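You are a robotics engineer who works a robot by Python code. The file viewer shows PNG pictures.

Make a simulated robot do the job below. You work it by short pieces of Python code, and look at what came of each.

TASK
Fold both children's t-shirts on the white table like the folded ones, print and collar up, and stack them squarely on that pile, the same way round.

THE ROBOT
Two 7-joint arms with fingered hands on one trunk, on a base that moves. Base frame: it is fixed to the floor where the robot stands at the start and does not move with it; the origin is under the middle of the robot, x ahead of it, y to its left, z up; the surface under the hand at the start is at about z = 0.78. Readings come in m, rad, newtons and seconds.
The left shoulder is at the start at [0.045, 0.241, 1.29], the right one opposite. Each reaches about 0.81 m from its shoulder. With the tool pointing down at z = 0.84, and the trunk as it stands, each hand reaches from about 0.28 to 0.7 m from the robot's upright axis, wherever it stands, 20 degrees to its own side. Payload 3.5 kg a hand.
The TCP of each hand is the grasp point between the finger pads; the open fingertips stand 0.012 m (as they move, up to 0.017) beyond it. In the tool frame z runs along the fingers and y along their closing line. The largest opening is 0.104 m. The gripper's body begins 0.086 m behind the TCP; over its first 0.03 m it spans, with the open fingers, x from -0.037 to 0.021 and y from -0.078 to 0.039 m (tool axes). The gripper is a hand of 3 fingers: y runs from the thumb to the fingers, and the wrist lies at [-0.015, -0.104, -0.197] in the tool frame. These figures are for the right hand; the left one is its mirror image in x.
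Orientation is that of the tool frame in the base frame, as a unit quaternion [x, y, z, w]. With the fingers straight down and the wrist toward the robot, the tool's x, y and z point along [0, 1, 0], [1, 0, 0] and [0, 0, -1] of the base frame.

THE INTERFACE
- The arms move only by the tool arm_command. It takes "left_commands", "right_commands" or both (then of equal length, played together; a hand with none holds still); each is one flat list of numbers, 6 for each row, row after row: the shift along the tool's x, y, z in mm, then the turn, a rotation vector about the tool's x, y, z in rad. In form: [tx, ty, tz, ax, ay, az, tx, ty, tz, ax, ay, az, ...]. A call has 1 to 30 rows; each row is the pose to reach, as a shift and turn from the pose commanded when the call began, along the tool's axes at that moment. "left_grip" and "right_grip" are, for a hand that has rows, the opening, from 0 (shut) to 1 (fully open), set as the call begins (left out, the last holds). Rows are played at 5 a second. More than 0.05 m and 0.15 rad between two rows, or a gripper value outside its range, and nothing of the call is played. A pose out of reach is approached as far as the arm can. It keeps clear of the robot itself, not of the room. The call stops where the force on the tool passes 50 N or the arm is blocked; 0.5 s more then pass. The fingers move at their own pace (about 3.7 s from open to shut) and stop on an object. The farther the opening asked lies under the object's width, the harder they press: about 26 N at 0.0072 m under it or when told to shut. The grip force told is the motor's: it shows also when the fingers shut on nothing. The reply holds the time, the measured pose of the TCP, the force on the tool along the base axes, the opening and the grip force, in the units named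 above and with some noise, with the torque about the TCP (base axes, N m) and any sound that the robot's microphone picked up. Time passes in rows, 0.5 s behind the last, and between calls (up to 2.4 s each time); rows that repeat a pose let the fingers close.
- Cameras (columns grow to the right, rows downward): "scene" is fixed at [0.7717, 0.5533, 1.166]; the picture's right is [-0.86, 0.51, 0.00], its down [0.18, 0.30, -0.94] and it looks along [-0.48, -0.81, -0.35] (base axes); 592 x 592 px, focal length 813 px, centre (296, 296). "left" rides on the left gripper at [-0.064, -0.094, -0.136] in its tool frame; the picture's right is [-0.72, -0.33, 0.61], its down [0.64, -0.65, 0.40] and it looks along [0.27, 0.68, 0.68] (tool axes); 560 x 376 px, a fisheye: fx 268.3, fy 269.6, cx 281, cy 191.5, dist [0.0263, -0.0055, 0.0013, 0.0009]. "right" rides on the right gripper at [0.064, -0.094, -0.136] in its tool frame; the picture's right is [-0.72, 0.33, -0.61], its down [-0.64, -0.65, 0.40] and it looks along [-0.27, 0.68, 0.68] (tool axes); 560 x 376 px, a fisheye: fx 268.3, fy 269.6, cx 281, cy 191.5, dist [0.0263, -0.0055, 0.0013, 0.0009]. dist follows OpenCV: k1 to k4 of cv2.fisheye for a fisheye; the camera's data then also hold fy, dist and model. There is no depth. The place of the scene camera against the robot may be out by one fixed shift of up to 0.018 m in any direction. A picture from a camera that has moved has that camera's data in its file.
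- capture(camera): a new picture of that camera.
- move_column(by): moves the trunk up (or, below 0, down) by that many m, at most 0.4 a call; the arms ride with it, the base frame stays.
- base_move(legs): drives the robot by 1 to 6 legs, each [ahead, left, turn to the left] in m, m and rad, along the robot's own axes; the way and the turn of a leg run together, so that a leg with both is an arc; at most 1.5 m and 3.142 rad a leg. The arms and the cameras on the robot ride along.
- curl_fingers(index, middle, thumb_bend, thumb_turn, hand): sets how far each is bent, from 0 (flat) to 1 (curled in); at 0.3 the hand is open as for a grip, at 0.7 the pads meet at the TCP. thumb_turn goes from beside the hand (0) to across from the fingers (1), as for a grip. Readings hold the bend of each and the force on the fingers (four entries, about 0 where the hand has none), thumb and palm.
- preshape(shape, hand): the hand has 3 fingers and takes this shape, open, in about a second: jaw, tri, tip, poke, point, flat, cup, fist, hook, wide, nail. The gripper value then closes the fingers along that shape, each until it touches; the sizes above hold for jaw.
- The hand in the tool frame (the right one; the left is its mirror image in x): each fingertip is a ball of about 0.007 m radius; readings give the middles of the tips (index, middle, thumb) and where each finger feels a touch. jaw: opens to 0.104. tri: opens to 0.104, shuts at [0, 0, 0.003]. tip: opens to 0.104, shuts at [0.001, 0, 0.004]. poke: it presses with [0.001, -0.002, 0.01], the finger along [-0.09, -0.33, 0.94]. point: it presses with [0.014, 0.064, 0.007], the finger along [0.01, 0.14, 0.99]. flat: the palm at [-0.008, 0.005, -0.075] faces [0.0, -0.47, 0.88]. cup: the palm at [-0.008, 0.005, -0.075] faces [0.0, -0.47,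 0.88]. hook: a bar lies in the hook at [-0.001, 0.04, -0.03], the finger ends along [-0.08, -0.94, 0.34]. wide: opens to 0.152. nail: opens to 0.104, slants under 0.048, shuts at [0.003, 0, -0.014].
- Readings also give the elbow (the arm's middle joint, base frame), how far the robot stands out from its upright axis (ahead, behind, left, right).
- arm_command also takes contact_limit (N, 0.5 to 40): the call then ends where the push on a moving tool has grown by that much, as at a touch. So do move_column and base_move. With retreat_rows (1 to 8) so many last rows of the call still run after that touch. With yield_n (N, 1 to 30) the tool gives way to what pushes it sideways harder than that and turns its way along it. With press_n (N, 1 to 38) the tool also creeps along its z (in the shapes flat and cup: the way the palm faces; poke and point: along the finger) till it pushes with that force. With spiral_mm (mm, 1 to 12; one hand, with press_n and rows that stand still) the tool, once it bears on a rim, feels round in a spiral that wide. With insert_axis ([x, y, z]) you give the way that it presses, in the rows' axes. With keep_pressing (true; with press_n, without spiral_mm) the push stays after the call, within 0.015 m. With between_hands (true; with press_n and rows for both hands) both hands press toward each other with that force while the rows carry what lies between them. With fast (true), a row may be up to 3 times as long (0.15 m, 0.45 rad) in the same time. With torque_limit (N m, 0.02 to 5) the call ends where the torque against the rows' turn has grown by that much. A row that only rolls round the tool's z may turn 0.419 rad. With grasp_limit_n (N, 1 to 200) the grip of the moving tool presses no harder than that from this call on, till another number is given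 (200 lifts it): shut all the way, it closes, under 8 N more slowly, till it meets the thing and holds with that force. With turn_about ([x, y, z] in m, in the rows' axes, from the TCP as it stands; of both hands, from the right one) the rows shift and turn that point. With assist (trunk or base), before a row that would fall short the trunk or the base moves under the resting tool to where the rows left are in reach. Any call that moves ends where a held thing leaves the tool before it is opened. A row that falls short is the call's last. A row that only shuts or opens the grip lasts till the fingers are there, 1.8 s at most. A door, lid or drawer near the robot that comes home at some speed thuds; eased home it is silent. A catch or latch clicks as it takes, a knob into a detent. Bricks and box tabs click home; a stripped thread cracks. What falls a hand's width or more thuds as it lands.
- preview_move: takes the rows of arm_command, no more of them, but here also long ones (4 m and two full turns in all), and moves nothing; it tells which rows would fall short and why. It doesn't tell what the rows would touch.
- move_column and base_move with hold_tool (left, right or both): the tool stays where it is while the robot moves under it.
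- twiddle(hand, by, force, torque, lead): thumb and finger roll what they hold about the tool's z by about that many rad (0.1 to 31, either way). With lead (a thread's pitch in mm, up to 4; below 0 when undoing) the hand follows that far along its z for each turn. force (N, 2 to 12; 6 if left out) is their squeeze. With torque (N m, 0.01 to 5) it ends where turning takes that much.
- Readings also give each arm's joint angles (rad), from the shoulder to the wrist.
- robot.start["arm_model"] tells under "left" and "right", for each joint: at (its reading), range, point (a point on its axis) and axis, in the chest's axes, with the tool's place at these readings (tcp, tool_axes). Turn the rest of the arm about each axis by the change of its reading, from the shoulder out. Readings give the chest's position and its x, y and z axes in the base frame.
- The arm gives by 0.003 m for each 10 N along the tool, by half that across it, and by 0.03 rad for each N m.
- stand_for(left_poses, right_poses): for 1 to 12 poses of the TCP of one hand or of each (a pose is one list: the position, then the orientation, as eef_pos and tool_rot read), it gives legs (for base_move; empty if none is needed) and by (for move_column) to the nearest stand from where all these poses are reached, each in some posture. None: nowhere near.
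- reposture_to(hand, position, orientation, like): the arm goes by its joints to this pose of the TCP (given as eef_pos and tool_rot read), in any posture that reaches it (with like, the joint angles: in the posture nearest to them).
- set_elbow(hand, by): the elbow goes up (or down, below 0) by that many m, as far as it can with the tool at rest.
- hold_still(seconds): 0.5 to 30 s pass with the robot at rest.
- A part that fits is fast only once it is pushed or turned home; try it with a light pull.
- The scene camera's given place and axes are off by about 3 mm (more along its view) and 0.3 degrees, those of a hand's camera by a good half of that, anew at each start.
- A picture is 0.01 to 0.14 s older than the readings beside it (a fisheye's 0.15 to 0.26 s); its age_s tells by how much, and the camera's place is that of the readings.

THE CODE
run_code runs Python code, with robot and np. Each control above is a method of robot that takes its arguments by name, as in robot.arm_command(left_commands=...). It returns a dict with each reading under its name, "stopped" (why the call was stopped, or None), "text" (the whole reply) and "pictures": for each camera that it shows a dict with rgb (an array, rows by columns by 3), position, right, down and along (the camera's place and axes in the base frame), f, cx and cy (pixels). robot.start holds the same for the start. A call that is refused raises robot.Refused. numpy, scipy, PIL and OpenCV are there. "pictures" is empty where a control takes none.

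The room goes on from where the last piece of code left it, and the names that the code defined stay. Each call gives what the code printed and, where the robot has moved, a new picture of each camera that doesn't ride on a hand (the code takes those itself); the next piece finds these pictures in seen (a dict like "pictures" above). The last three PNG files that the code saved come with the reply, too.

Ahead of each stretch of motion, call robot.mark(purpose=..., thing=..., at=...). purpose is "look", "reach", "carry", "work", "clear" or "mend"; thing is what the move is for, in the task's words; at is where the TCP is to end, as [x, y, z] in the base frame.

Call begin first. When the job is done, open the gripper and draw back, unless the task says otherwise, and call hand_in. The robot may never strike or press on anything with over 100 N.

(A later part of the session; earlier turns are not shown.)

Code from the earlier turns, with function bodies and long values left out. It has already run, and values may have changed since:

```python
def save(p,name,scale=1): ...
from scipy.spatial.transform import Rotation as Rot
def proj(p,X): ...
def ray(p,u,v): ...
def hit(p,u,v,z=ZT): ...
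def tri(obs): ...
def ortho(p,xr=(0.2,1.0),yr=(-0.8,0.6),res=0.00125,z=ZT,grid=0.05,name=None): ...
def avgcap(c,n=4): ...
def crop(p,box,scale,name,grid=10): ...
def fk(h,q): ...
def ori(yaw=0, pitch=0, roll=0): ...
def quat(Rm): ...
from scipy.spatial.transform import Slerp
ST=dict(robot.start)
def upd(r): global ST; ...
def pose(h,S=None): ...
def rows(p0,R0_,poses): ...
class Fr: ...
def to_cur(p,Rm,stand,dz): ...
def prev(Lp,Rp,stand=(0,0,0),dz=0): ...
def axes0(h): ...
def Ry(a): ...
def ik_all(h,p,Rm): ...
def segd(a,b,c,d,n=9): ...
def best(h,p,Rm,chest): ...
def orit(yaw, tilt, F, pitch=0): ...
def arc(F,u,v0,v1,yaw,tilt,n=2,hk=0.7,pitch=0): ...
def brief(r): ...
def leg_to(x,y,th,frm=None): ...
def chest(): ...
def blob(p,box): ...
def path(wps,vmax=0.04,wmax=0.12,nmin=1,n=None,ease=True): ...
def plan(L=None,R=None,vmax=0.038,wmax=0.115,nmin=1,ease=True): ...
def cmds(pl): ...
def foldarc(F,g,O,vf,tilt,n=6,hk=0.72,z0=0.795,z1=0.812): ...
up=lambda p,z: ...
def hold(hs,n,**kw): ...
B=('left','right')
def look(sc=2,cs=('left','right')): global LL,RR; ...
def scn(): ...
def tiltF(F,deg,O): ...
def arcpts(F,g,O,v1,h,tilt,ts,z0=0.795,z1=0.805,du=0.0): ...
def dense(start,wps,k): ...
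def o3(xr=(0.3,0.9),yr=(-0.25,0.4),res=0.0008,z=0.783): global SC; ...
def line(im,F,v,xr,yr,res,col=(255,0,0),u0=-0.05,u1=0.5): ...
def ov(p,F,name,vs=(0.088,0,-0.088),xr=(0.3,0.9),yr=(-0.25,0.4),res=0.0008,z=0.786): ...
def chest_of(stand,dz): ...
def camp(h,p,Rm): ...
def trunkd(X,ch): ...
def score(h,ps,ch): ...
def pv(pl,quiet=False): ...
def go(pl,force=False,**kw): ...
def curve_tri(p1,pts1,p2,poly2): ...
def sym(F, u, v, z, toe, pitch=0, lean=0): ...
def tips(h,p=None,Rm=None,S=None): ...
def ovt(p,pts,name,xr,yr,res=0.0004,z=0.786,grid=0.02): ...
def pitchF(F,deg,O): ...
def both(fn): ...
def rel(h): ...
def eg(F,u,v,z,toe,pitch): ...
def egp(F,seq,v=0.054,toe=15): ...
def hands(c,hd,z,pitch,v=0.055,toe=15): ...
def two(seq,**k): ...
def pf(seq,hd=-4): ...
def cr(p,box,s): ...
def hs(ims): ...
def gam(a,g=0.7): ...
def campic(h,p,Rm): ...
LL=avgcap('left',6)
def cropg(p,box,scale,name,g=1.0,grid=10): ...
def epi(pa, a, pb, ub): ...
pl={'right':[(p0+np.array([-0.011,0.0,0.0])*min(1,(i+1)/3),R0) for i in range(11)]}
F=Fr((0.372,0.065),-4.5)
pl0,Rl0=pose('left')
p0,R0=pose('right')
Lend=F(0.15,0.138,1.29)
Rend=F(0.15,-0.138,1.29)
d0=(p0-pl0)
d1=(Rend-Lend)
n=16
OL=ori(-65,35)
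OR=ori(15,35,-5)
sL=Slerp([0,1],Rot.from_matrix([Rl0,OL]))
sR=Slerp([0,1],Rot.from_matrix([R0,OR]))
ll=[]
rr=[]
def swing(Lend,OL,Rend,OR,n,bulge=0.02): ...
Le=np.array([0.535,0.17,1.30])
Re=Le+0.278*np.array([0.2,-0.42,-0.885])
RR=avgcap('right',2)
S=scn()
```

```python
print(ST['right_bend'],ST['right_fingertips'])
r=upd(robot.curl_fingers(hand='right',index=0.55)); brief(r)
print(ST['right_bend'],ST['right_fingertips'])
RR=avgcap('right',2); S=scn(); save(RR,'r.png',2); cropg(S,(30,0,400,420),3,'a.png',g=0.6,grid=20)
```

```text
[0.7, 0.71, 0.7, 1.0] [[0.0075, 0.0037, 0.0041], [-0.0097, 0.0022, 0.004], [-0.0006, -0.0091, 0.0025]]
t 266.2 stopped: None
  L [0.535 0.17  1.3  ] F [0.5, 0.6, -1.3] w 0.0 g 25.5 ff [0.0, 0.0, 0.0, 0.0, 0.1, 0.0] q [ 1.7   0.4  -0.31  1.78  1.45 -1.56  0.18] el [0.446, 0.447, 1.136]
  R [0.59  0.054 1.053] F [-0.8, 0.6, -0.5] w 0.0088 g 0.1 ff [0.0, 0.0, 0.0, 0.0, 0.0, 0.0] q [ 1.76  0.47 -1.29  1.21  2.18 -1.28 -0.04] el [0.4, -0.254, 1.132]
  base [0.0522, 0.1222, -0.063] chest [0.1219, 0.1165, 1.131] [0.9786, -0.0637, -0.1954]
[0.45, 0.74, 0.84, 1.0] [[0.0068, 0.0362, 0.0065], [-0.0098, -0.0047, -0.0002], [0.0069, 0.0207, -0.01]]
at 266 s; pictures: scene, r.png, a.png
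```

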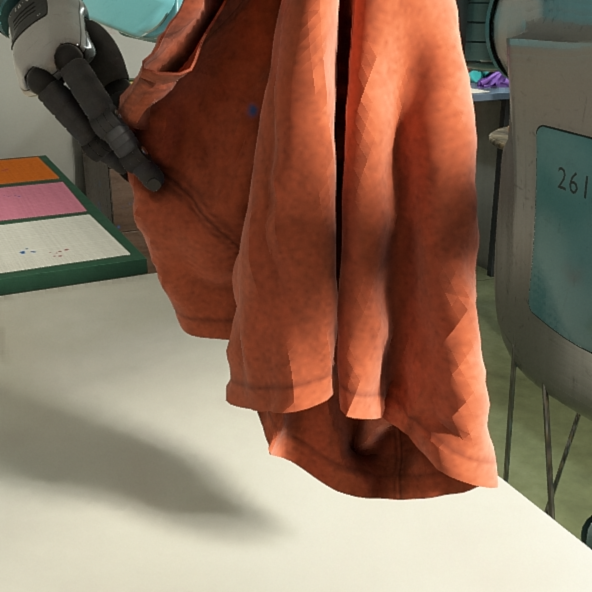

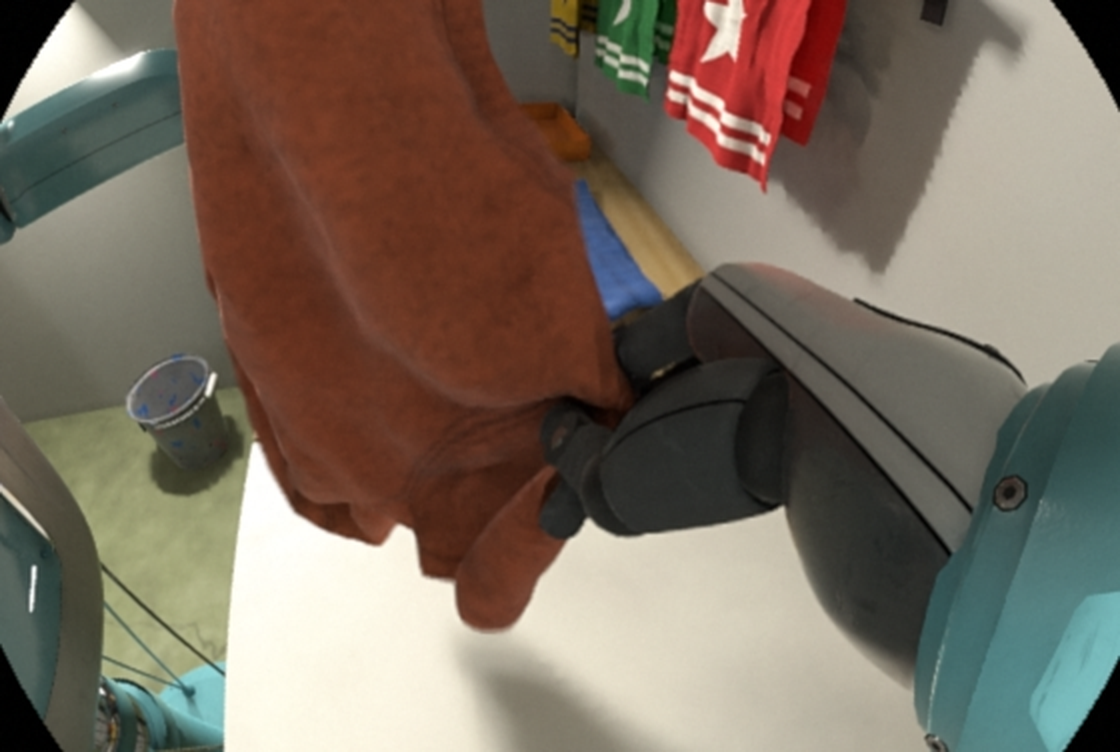

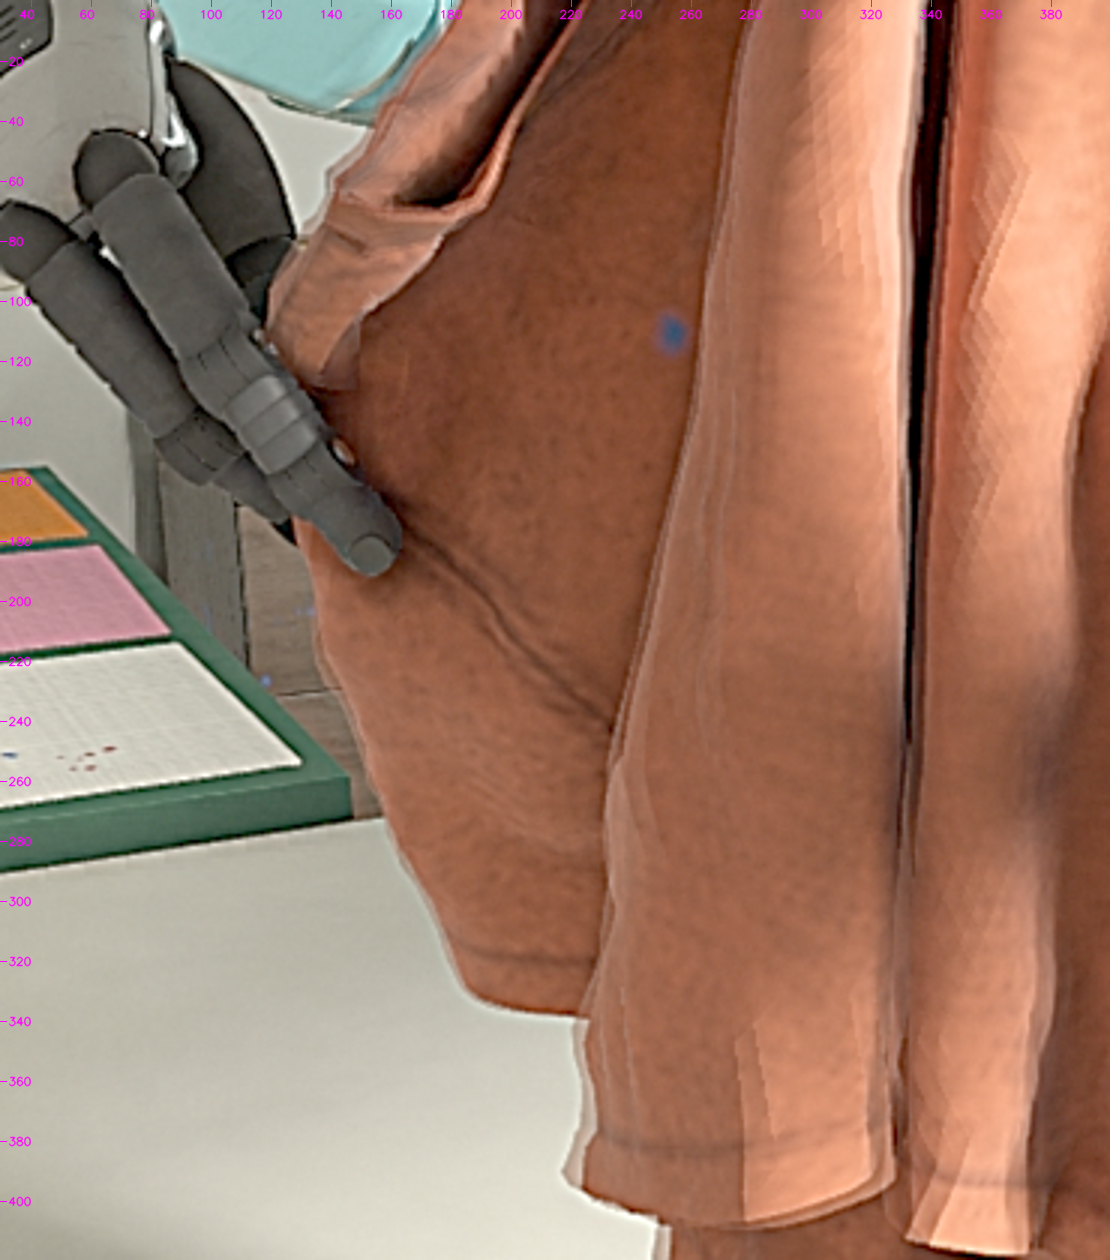

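```python
hold(['right'],3,right_grip=0)
print(ST['right_bend'],ST['right_fingertips'])
RR=avgcap('right',2); S=scn(); save(RR,'r.png',2); cropg(S,(30,0,400,420),3,'a.png',g=0.6,grid=20)
```

```text
t 269.9 stopped: None
  L [0.535 0.17  1.3  ] F [0.6, 0.7, -1.5] w 0.0 g 26.5 ff [0.0, 0.0, 0.0, 0.0, 0.0, 0.1] q [ 1.7   0.4  -0.31  1.78  1.45 -1.56  0.18] el [0.446, 0.447, 1.136]
  R [0.59  0.054 1.053] F [-0.9, 0.6, -0.3] w 0.0042 g 26.3 ff [0.1, 0.0, 0.0, 0.0, 0.0, 0.0] q [ 1.76  0.47 -1.29  1.21  2.18 -1.28 -0.04] el [0.4, -0.254, 1.132]
  base [0.0522, 0.1222, -0.063] chest [0.1219, 0.1165, 1.131] [0.9786, -0.0637, -0.1954]
[0.57, 0.75, 0.78, 1.0] [[0.0049, 0.0241, 0.0027], [-0.0099, -0.0088, -0.0015], [0.0053, 0.0149, -0.005]]
at 270 s; pictures: scene, r.png, a.png
```

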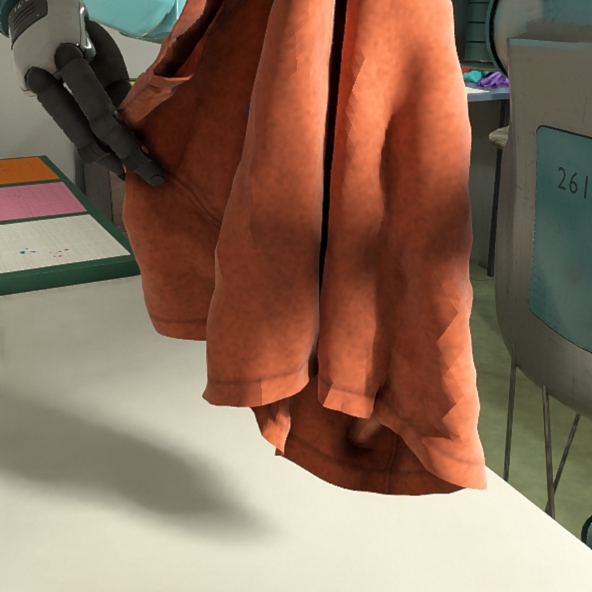

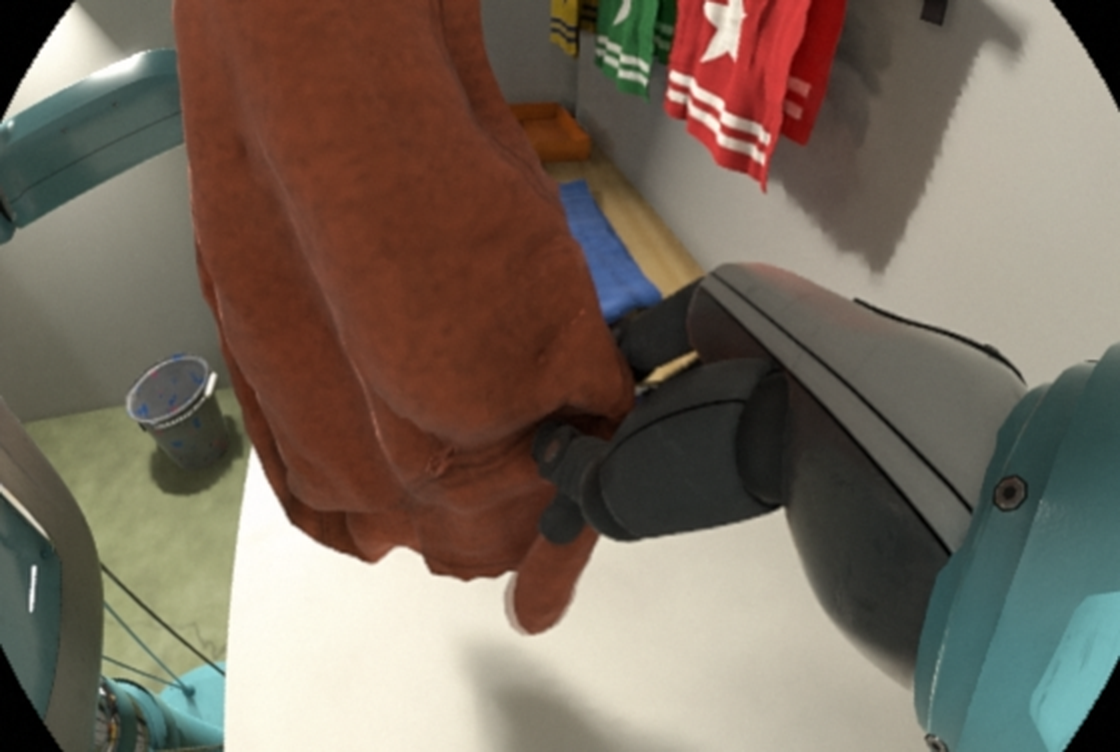

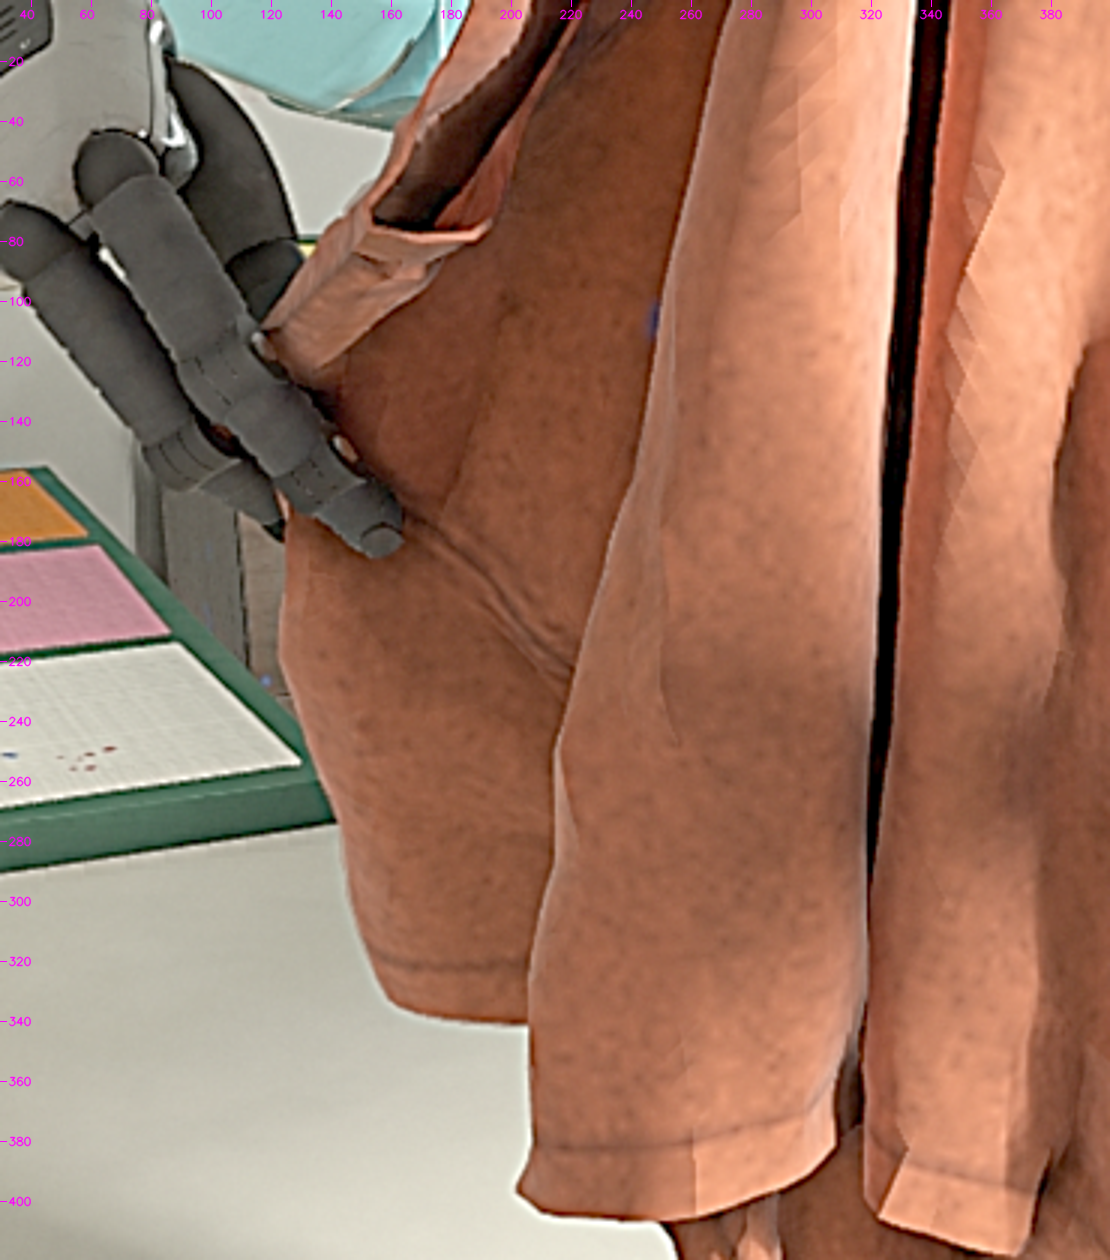

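```python
robot.mark(purpose='work',thing='orange t-shirt, spread it by both shoulders',at=list(F(0.135,-0.142,1.28)))
go(swing(F(0.15,0.14,1.28),ori(-65,35),F(0.135,-0.144,1.275),ori(15,35,-5),14,0.02))
look(); S=scn(); save(S,'s.png',2)
```

```text
t 273.5 stopped: None
  L [0.533 0.193 1.28 ] F [0.5, -0.1, -1.2] w 0.0 g 25.4 ff [0.1, 0.0, 0.0, 0.0, 0.1, 0.0] q [ 1.62  0.46 -0.26  1.84  1.5  -1.57  0.16] el [0.439, 0.465, 1.117]
  R [ 0.495 -0.088  1.276] F [1.9, 1.1, -1.0] w 0.0031 g 25.9 ff [0.0, 0.0, 0.1, 0.0, 0.1, 0.1] q [ 2.41  1.04 -1.22  2.22  1.36 -1.35  0.92] el [0.243, -0.38, 1.24]
  base [0.0522, 0.1222, -0.063] chest [0.1216, 0.1164, 1.1319] [0.9788, -0.0637, -0.1945]
at 274 s; pictures: scene, l.png, r.png, s.png
```

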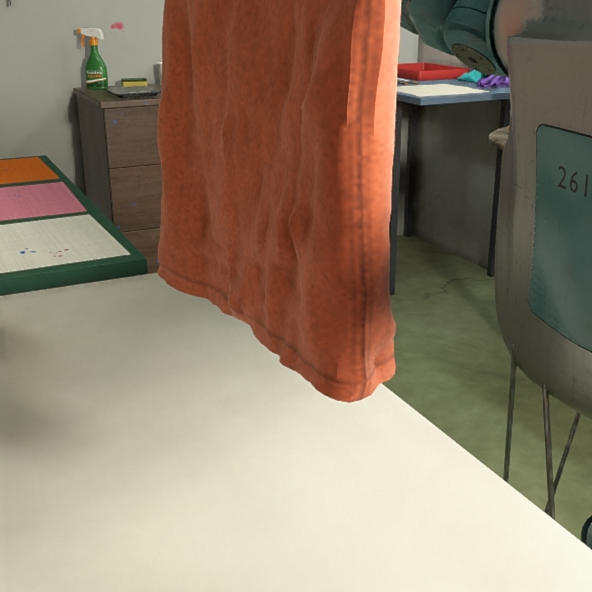

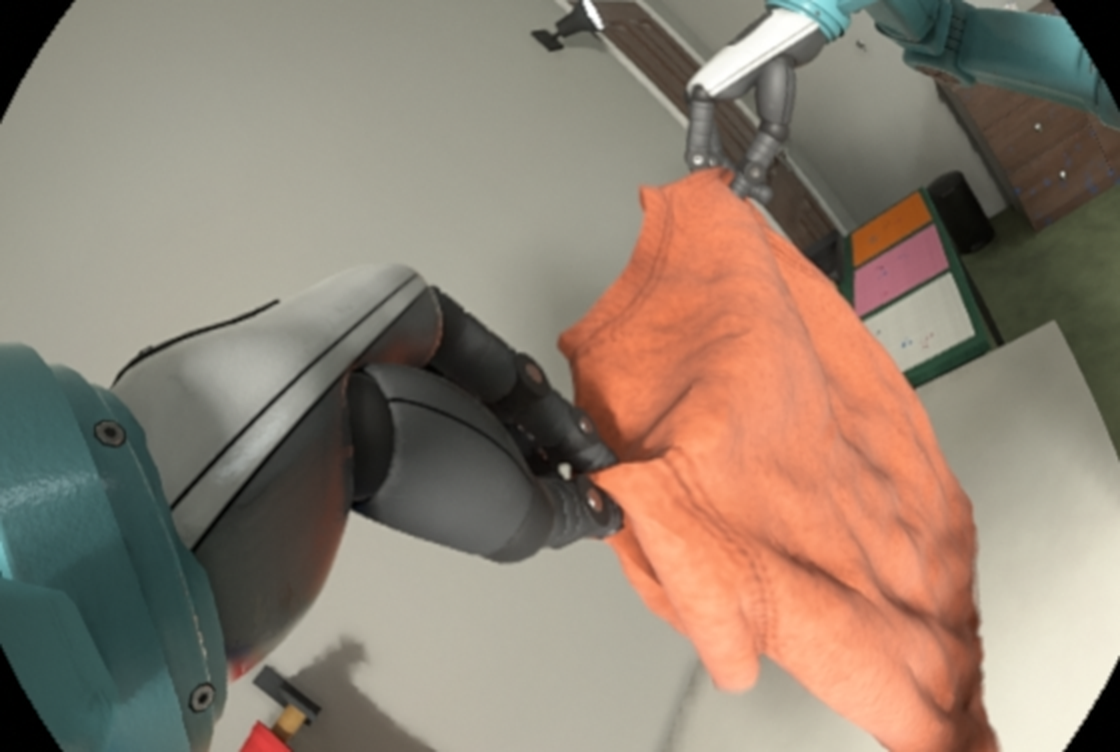

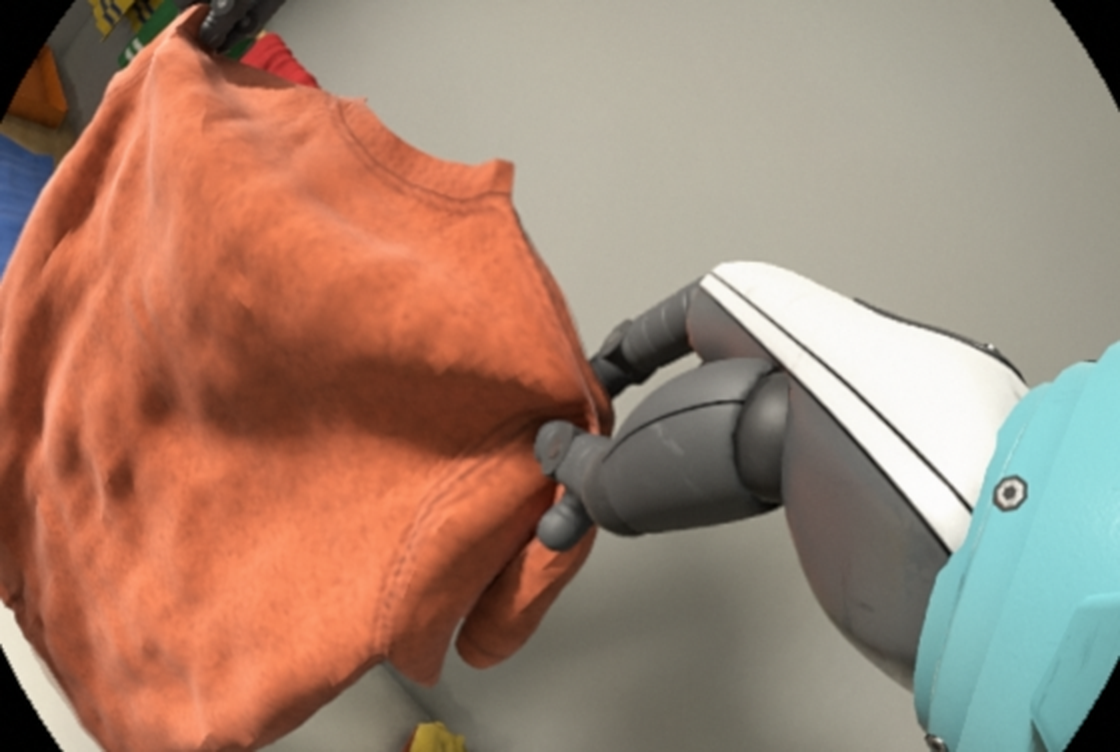

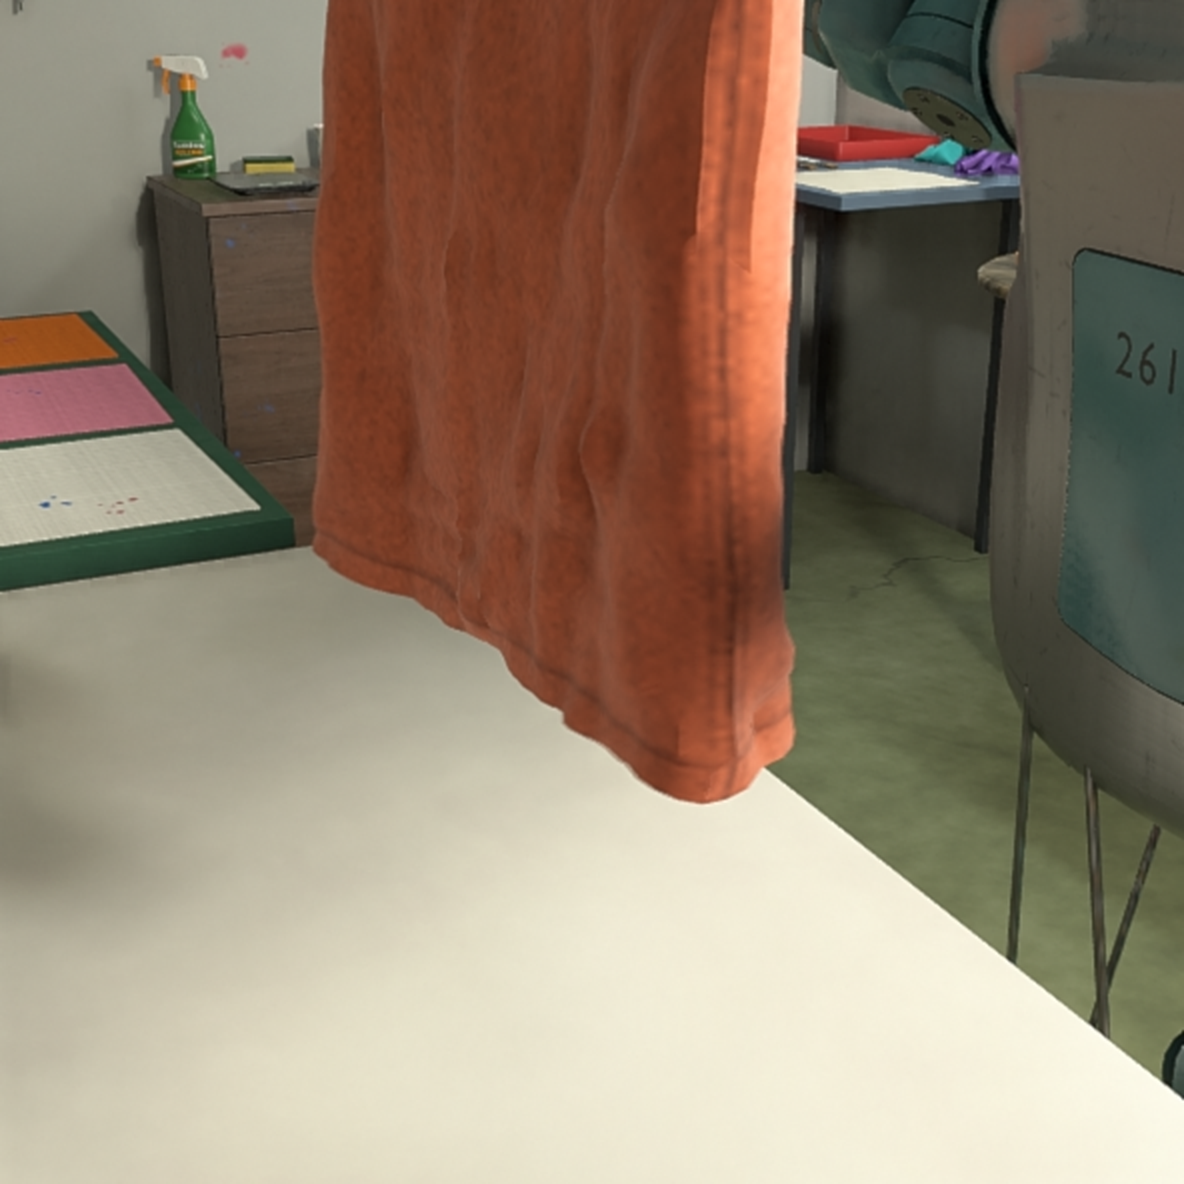

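```python
def sh(u,z,pitch,yl=-65,yr=15,du=0.0):
    return (F(u,0.14,z),ori(yl,pitch)),(F(u-0.015,-0.144,z-0.003),ori(yr,pitch,-5))
for bu in (-0.57,-0.54,-0.51):
    st=(*F(bu,0)[:2],-4.5); ch=chest_of(st,0.16); out=[]
    for u,z,p in [(-0.085,1.25,35),(-0.085,1.12,25),(-0.05,1.02,20),(0.03,0.96,20)]:
        a,b=sh(u,z,p); out.append((round(float(score('left',[a],ch)),2),round(float(score('right',[b],ch)),2)))
    print(np.round(st,3),out)
st=(*F(-0.283,0)[:2],-4.5); ch=chest_of(st,0.16)
for yl,yr,p in [(-65,15,20),(-65,0,10),(-55,-10,10),(-65,-15,0),(-75,-20,10)]:
    a,b=sh(0.405,0.815,p,yl,yr); print(yl,yr,p,round(float(score('left',[a],ch)),2),round(float(score('right',[b],ch)),2))
print([ (k,ST[k]) for k in ST if 'stands' in k])
```

```text
[-0.196  0.11  -4.5  ] [(0.64, 0.24), (0.46, 0.05), (0.53, 0.11), (0.9, 0.42)]
[-0.166  0.107 -4.5  ] [(0.54, 0.14), (0.34, -0.04), (0.41, 0.0), (0.75, 0.3)]
[-0.136  0.105 -4.5  ] [(0.44, -0.08), (0.24, -0.13), (0.28, -0.11), (0.61, 0.18)]
-65 15 20 0.28 0.87
-65 0 10 0.23 0.88
-55 -10 10 0.44 0.84
-65 -15 0 0.13 0.75
-75 -20 10 0.0 0.75
[('stands out', [0.5, 0.24, 0.44, 0.56])]
at 274 s; pictures: none, as the robot has not moved
```

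```python
robot.mark(purpose='carry',thing='orange t-shirt, lay it flat, print down',at=list(F(0.405,0.14,0.815)))
r=upd(robot.base_move(legs=[leg_to(*F(-0.57,0)[:2],-4.5)])); brief(r)
seq=[sh(-0.088,1.19,32,-65,25),sh(-0.082,1.09,25,-65,30),sh(-0.045,1.005,20,-62,25),sh(0.035,0.96,15,-58,5)]
go(plan(L=[s[0] for s in seq],R=[s[1] for s in seq],vmax=0.03))
look(); S=scn(); save(S,'s.png',2)
```

```text
t 276.5 stopped: None
  L [0.28  0.175 1.281] F [0.5, 0.1, -1.2] w 0.0 g 26.3 ff [0.0, 0.0, 0.0, 0.1, 0.0, 0.0] q [ 1.63  0.46 -0.26  1.84  1.5  -1.57  0.16] el [0.19, 0.448, 1.117]
  R [ 0.24  -0.106  1.276] F [1.0, 0.6, -0.3] w 0.0031 g 26.0 ff [0.1, 0.0, 0.1, 0.0, 0.0, 0.0] q [ 2.41  1.04 -1.21  2.22  1.36 -1.35  0.92] el [-0.016, -0.395, 1.24]
  base [-0.2064, 0.1105, -0.074] chest [-0.1316, 0.1032, 1.1319] [0.9781, -0.0755, -0.1942]
t 280.7 stopped: None
  L [0.418 0.202 0.96 ] F [0.3, 0.0, -0.9] w 0.0 g 26.1 ff [0.0, 0.1, 0.1, 0.1, 0.0, 0.0] q [ 1.07  0.48 -0.44  1.61  1.16 -1.35 -0.34] el [0.142, 0.452, 0.974]
  R [ 0.381 -0.081  0.957] F [0.7, 1.0, -0.4] w 0.003 g 26.0 ff [0.1, 0.0, 0.0, 0.0, 0.0, 0.0] q [ 1.76  0.74 -1.58  1.99  0.69 -1.24  1.2 ] el [0.096, -0.339, 1.126]
  base [-0.2069, 0.1105, -0.074] chest [-0.132, 0.1033, 1.1324] [0.9781, -0.0755, -0.194]
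at 282 s; pictures: scene, l.png, r.png, s.png
```

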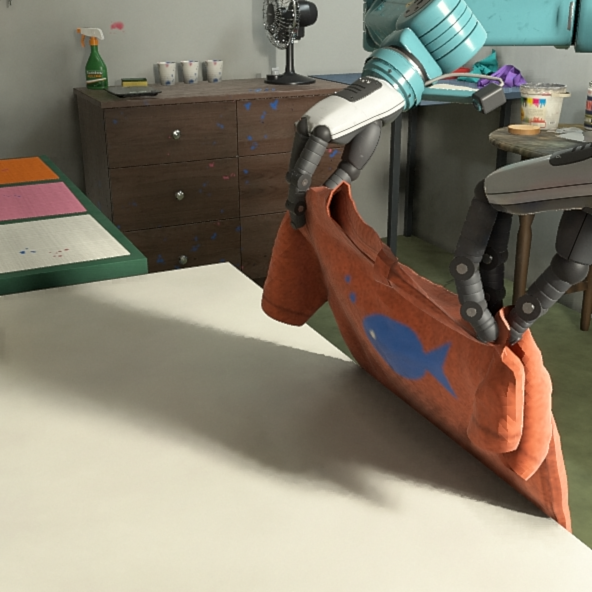

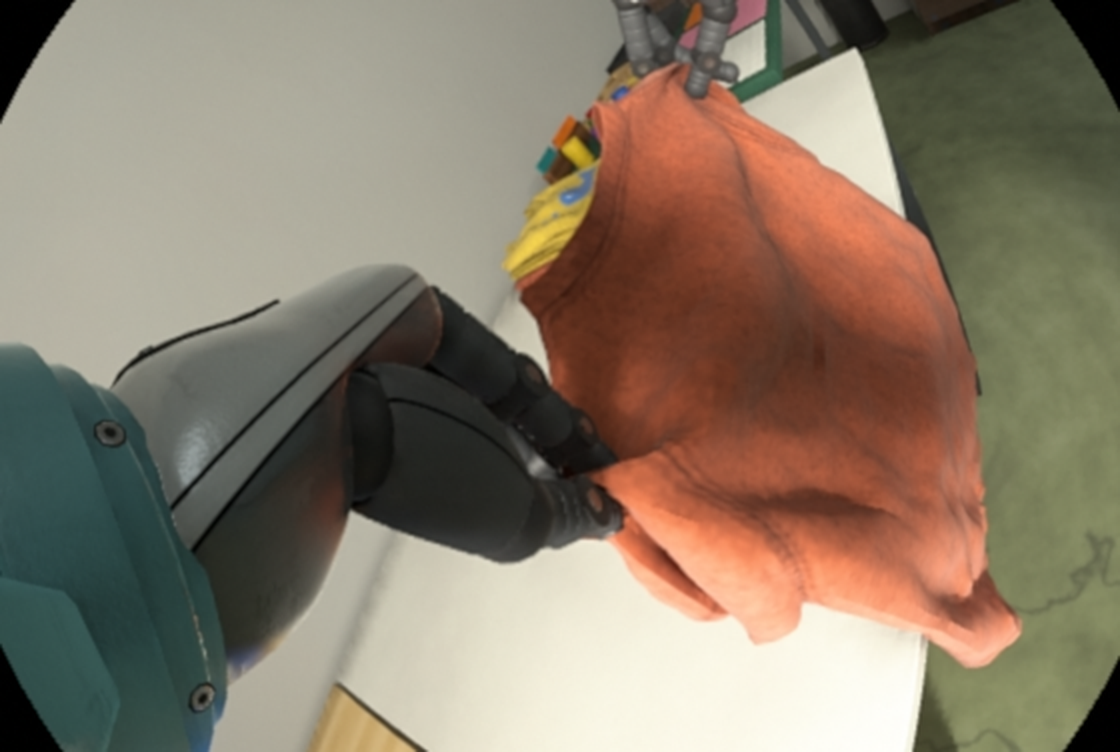

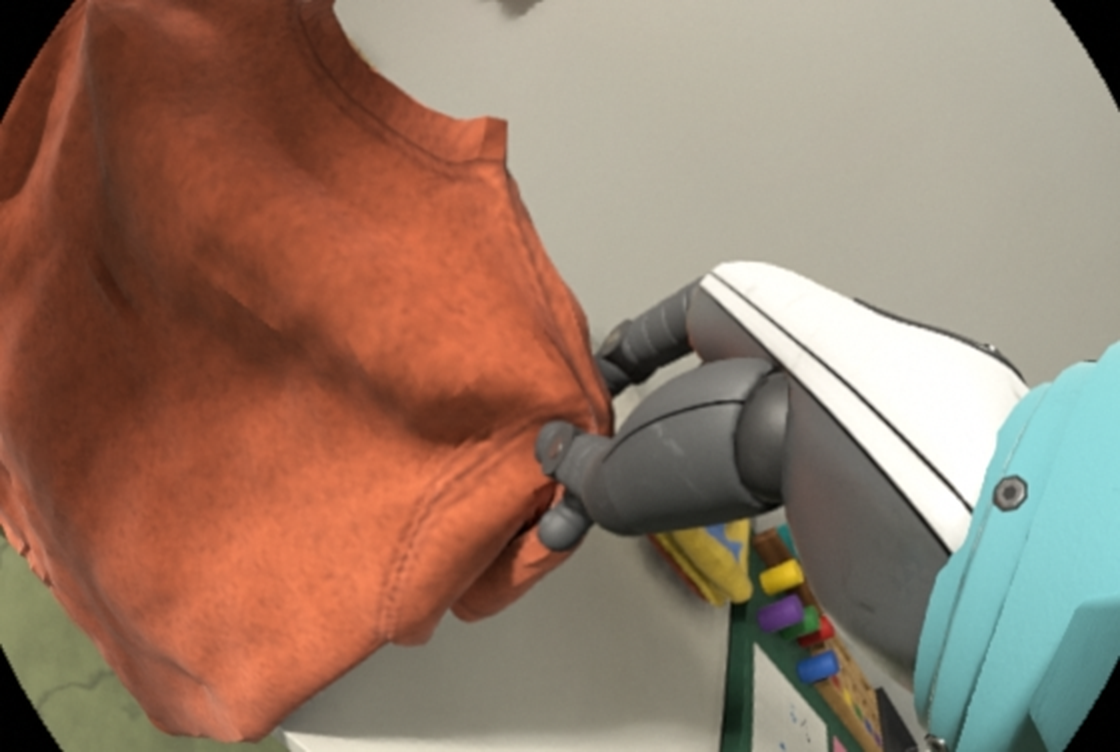

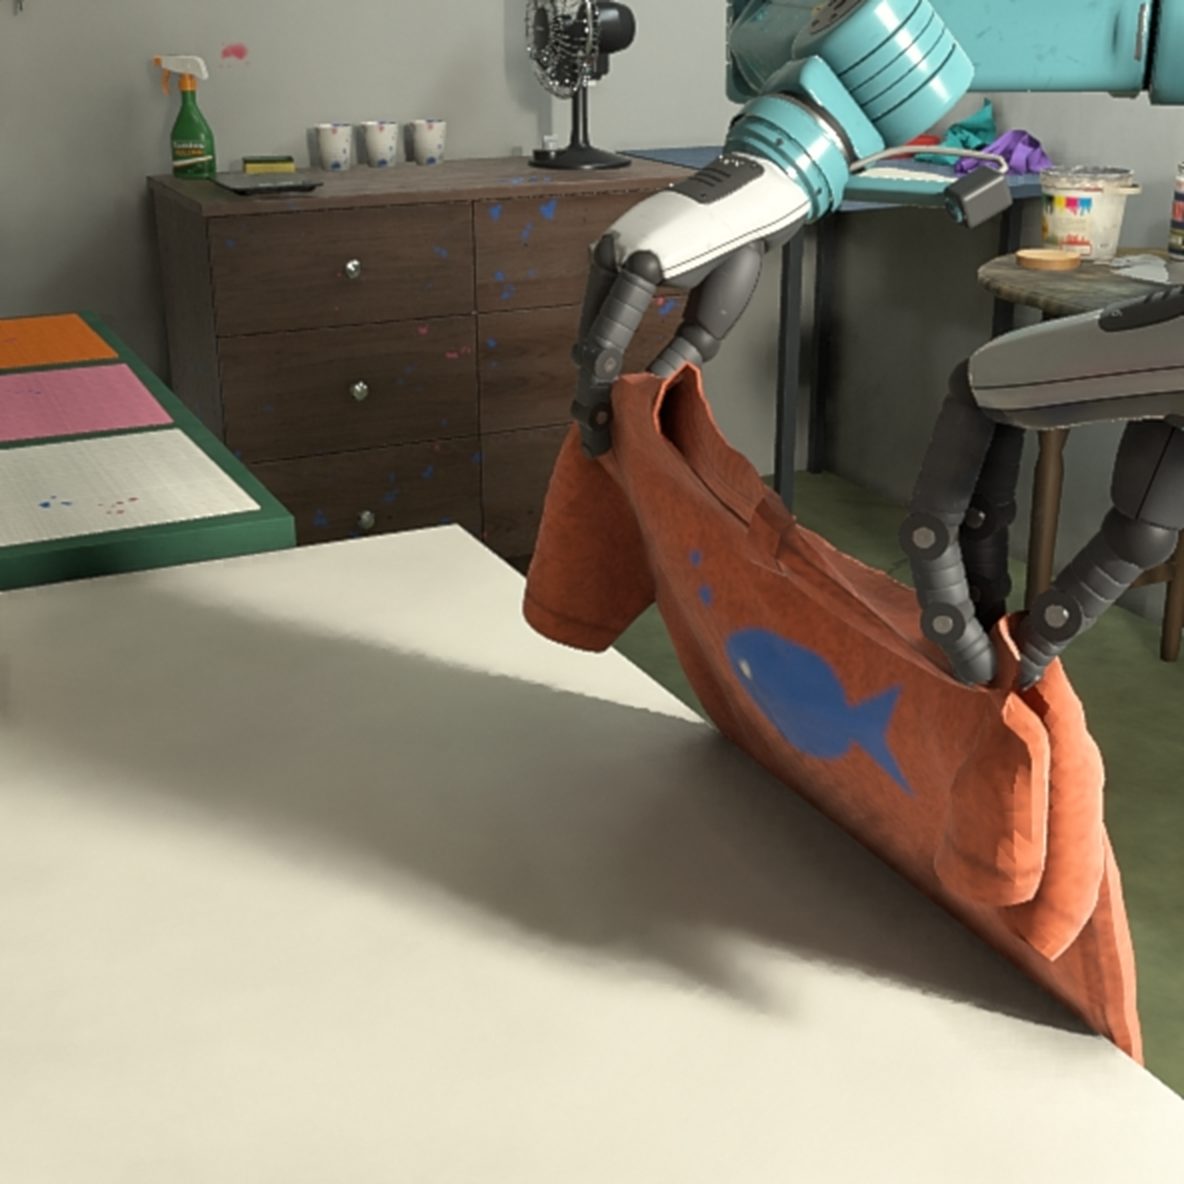

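```python
def sh2(u,z,tl,tr,pl_=5,pr=8,yl=-60,yr=0,w=0.0):
    return (F(u,0.142+w,z),tiltF(F,tl,ori(yl,pl_))),(F(u-0.015,-0.146-w,z-0.003),tiltF(F,-tr,ori(yr,pr)))
ch2=chest_of((*F(-0.283,0)[:2],-4.5),0.16)
for tl,tr in [(10,10),(20,20),(30,25)]:
    a,b=sh2(0.015,0.905,tl,tr); c,d=sh2(0.41,0.82,tl,tr)
    print(tl,[round(float(x),2) for x in (score('left',[a],chest()),score('right',[b],chest()),score('left',[c],ch2),score('right',[d],ch2))], np.linalg.norm(a[0]+a[1]@[-0.015,-0.104,-0.197]-b[0]-b[1]@[-0.015,-0.104,-0.197]).round(3))
```

```text
10 [0.92, 0.56, 0.27, 0.85] 0.345
20 [0.91, 0.58, 0.26, 0.76] 0.28
30 [0.84, 0.54, 0.21, 0.71] 0.231
at 282 s; pictures: none, as the robot has not moved
```

```python
a,b=sh2(0.02,0.91,22,20)
go(plan(L=[a],R=[b],vmax=0.025,wmax=0.1))
r=upd(robot.base_move(legs=[leg_to(*F(-0.285,0)[:2],-4.5)])); brief(r)
look(); S=scn(); save(S,'s.png',2)
```

```text
t 283.8 stopped: None
  L [0.403 0.205 0.91 ] F [0.5, -2.9, 0.9] w 0.0 g 26.0 ff [0.1, 0.0, 0.1, 0.0, 0.0, 0.1] q [ 1.24  0.39 -0.77  1.55  0.89 -1.62 -0.27] el [0.171, 0.418, 1.004]
  R [ 0.366 -0.081  0.906] F [0.4, 1.1, -0.8] w 0.003 g 26.2 ff [0.0, 0.0, 0.1, 0.1, 0.0, 0.0] q [ 1.75  0.54 -1.7   1.89  0.7  -1.51  1.21] el [0.131, -0.289, 1.122]
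  base [-0.2029, 0.1084, -0.074] chest [-0.1321, 0.1033, 1.133] [0.9782, -0.0755, -0.1935]
t 286.1 stopped: None
  L [0.699 0.176 0.91 ] F [0.0, -2.8, 0.3] w 0.0 g 26.2 ff [0.0, 0.0, 0.0, 0.0, 0.0, 0.1] q [ 1.24  0.39 -0.77  1.55  0.89 -1.62 -0.27] el [0.468, 0.392, 1.004]
  R [ 0.659 -0.109  0.907] F [0.7, 2.0, -0.6] w 0.003 g 25.6 ff [0.0, 0.1, 0.0, 0.0, 0.0, 0.0] q [ 1.75  0.54 -1.7   1.89  0.7  -1.51  1.21] el [0.422, -0.315, 1.122]
  base [0.0975, 0.0872, -0.084] chest [0.1624, 0.0797, 1.133] [0.9774, -0.0849, -0.1936]
at 287 s; pictures: scene, l.png, r.png, s.png
```

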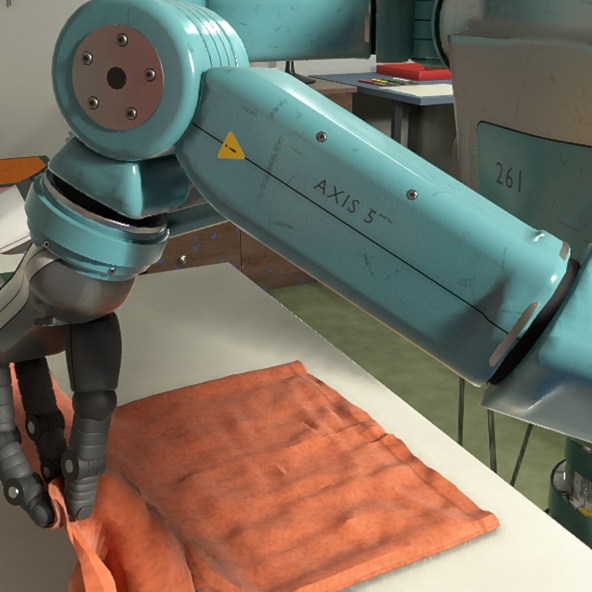

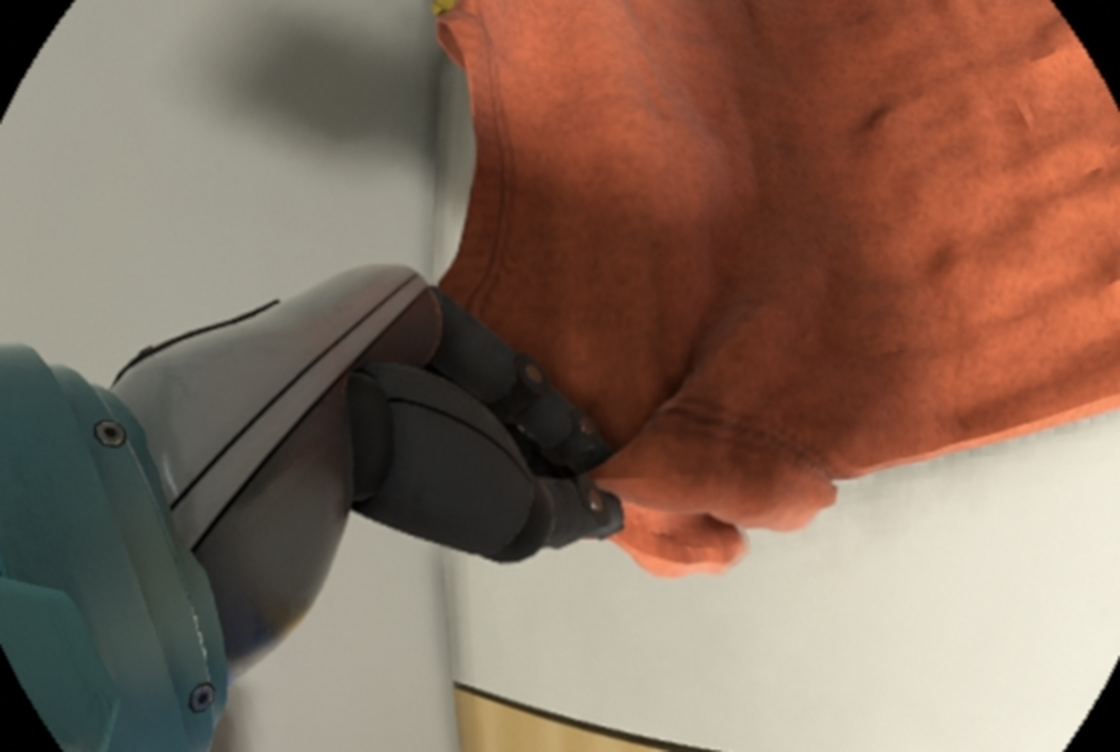

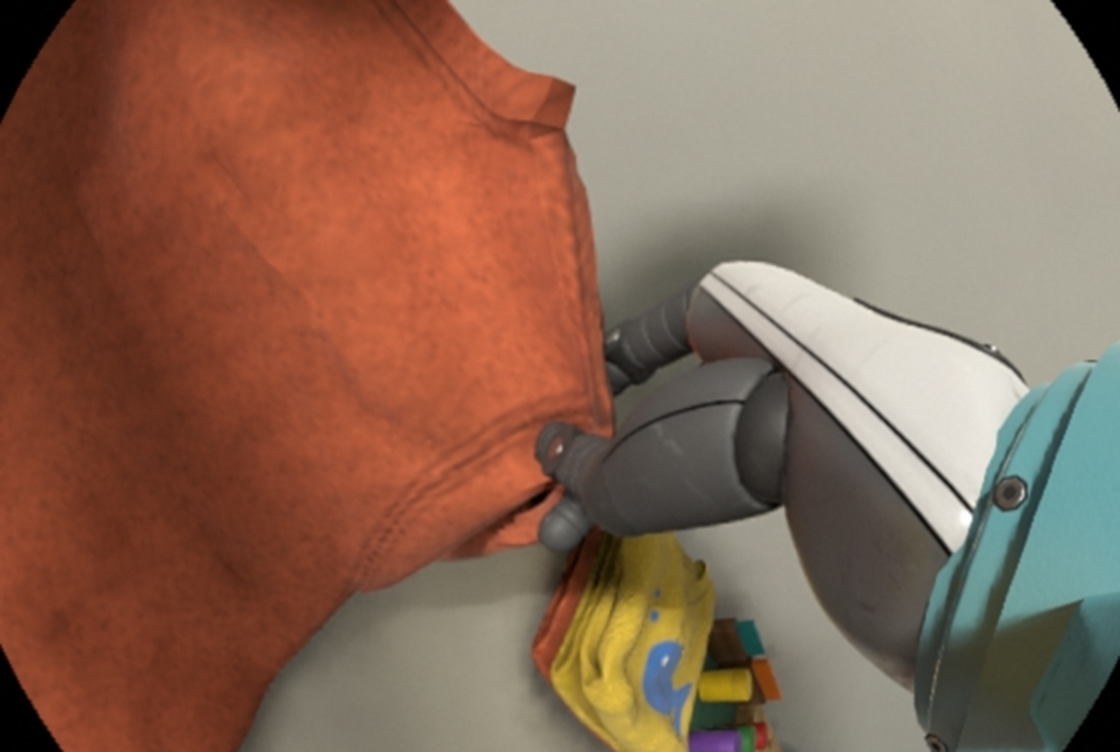

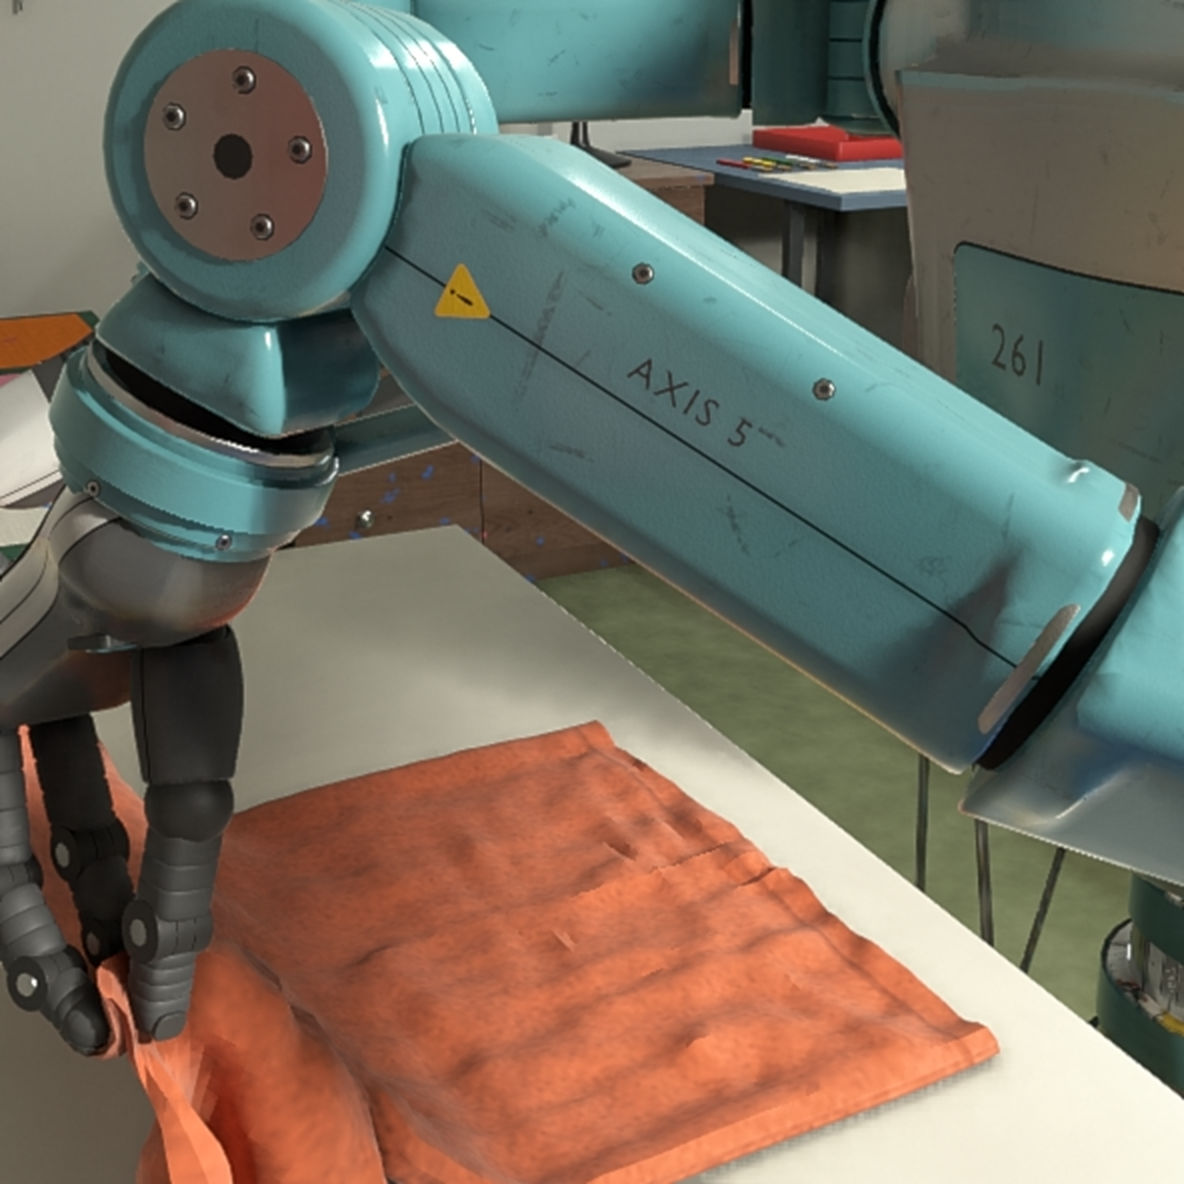

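```python
for uv in [(499,525),(299,361),(390,436)]:
    P=hit(S,*uv,z=0.785); print(P.round(3),np.round(F.inv(P),3))
print([np.round(F.inv(pose(h)[0]),3) for h in B])
for uv in [(418,240),(370,272),(330,286),(395,264)]:
    print(uv,[np.round(F.inv(hit(LL,*uv,z=z)),3) for z in (0.785,0.81)])
for uv in [(177,296),(225,279),(265,273),(130,350)]:
    print(uv,[np.round(F.inv(hit(RR,*uv,z=z)),3) for z in (0.785,0.81)])
```

```text
[0.395 0.196 0.785] [0.013 0.133]
[ 0.376 -0.13   0.785] [ 0.02  -0.194]
[0.387 0.049 0.785] [ 0.016 -0.015]
[array([0.317, 0.136]), array([ 0.299, -0.151])]
(418, 240) [array([0.263, 0.145]), array([0.258, 0.145])]
(370, 272) [array([0.317, 0.173]), array([0.306, 0.17 ])]
(330, 286) [array([0.367, 0.188]), array([0.352, 0.183])]
(395, 264) [array([0.289, 0.166]), array([0.281, 0.164])]
(177, 296) [array([ 0.283, -0.186]), array([ 0.272, -0.171])]
(225, 279) [array([ 0.342, -0.227]), array([ 0.324, -0.207])]
(265, 273) [array([ 0.402, -0.284]), array([ 0.377, -0.258])]
(130, 350) [array([ 0.214, -0.177]), array([ 0.21 , -0.163])]
at 287 s; pictures: none, as the robot has not moved
```

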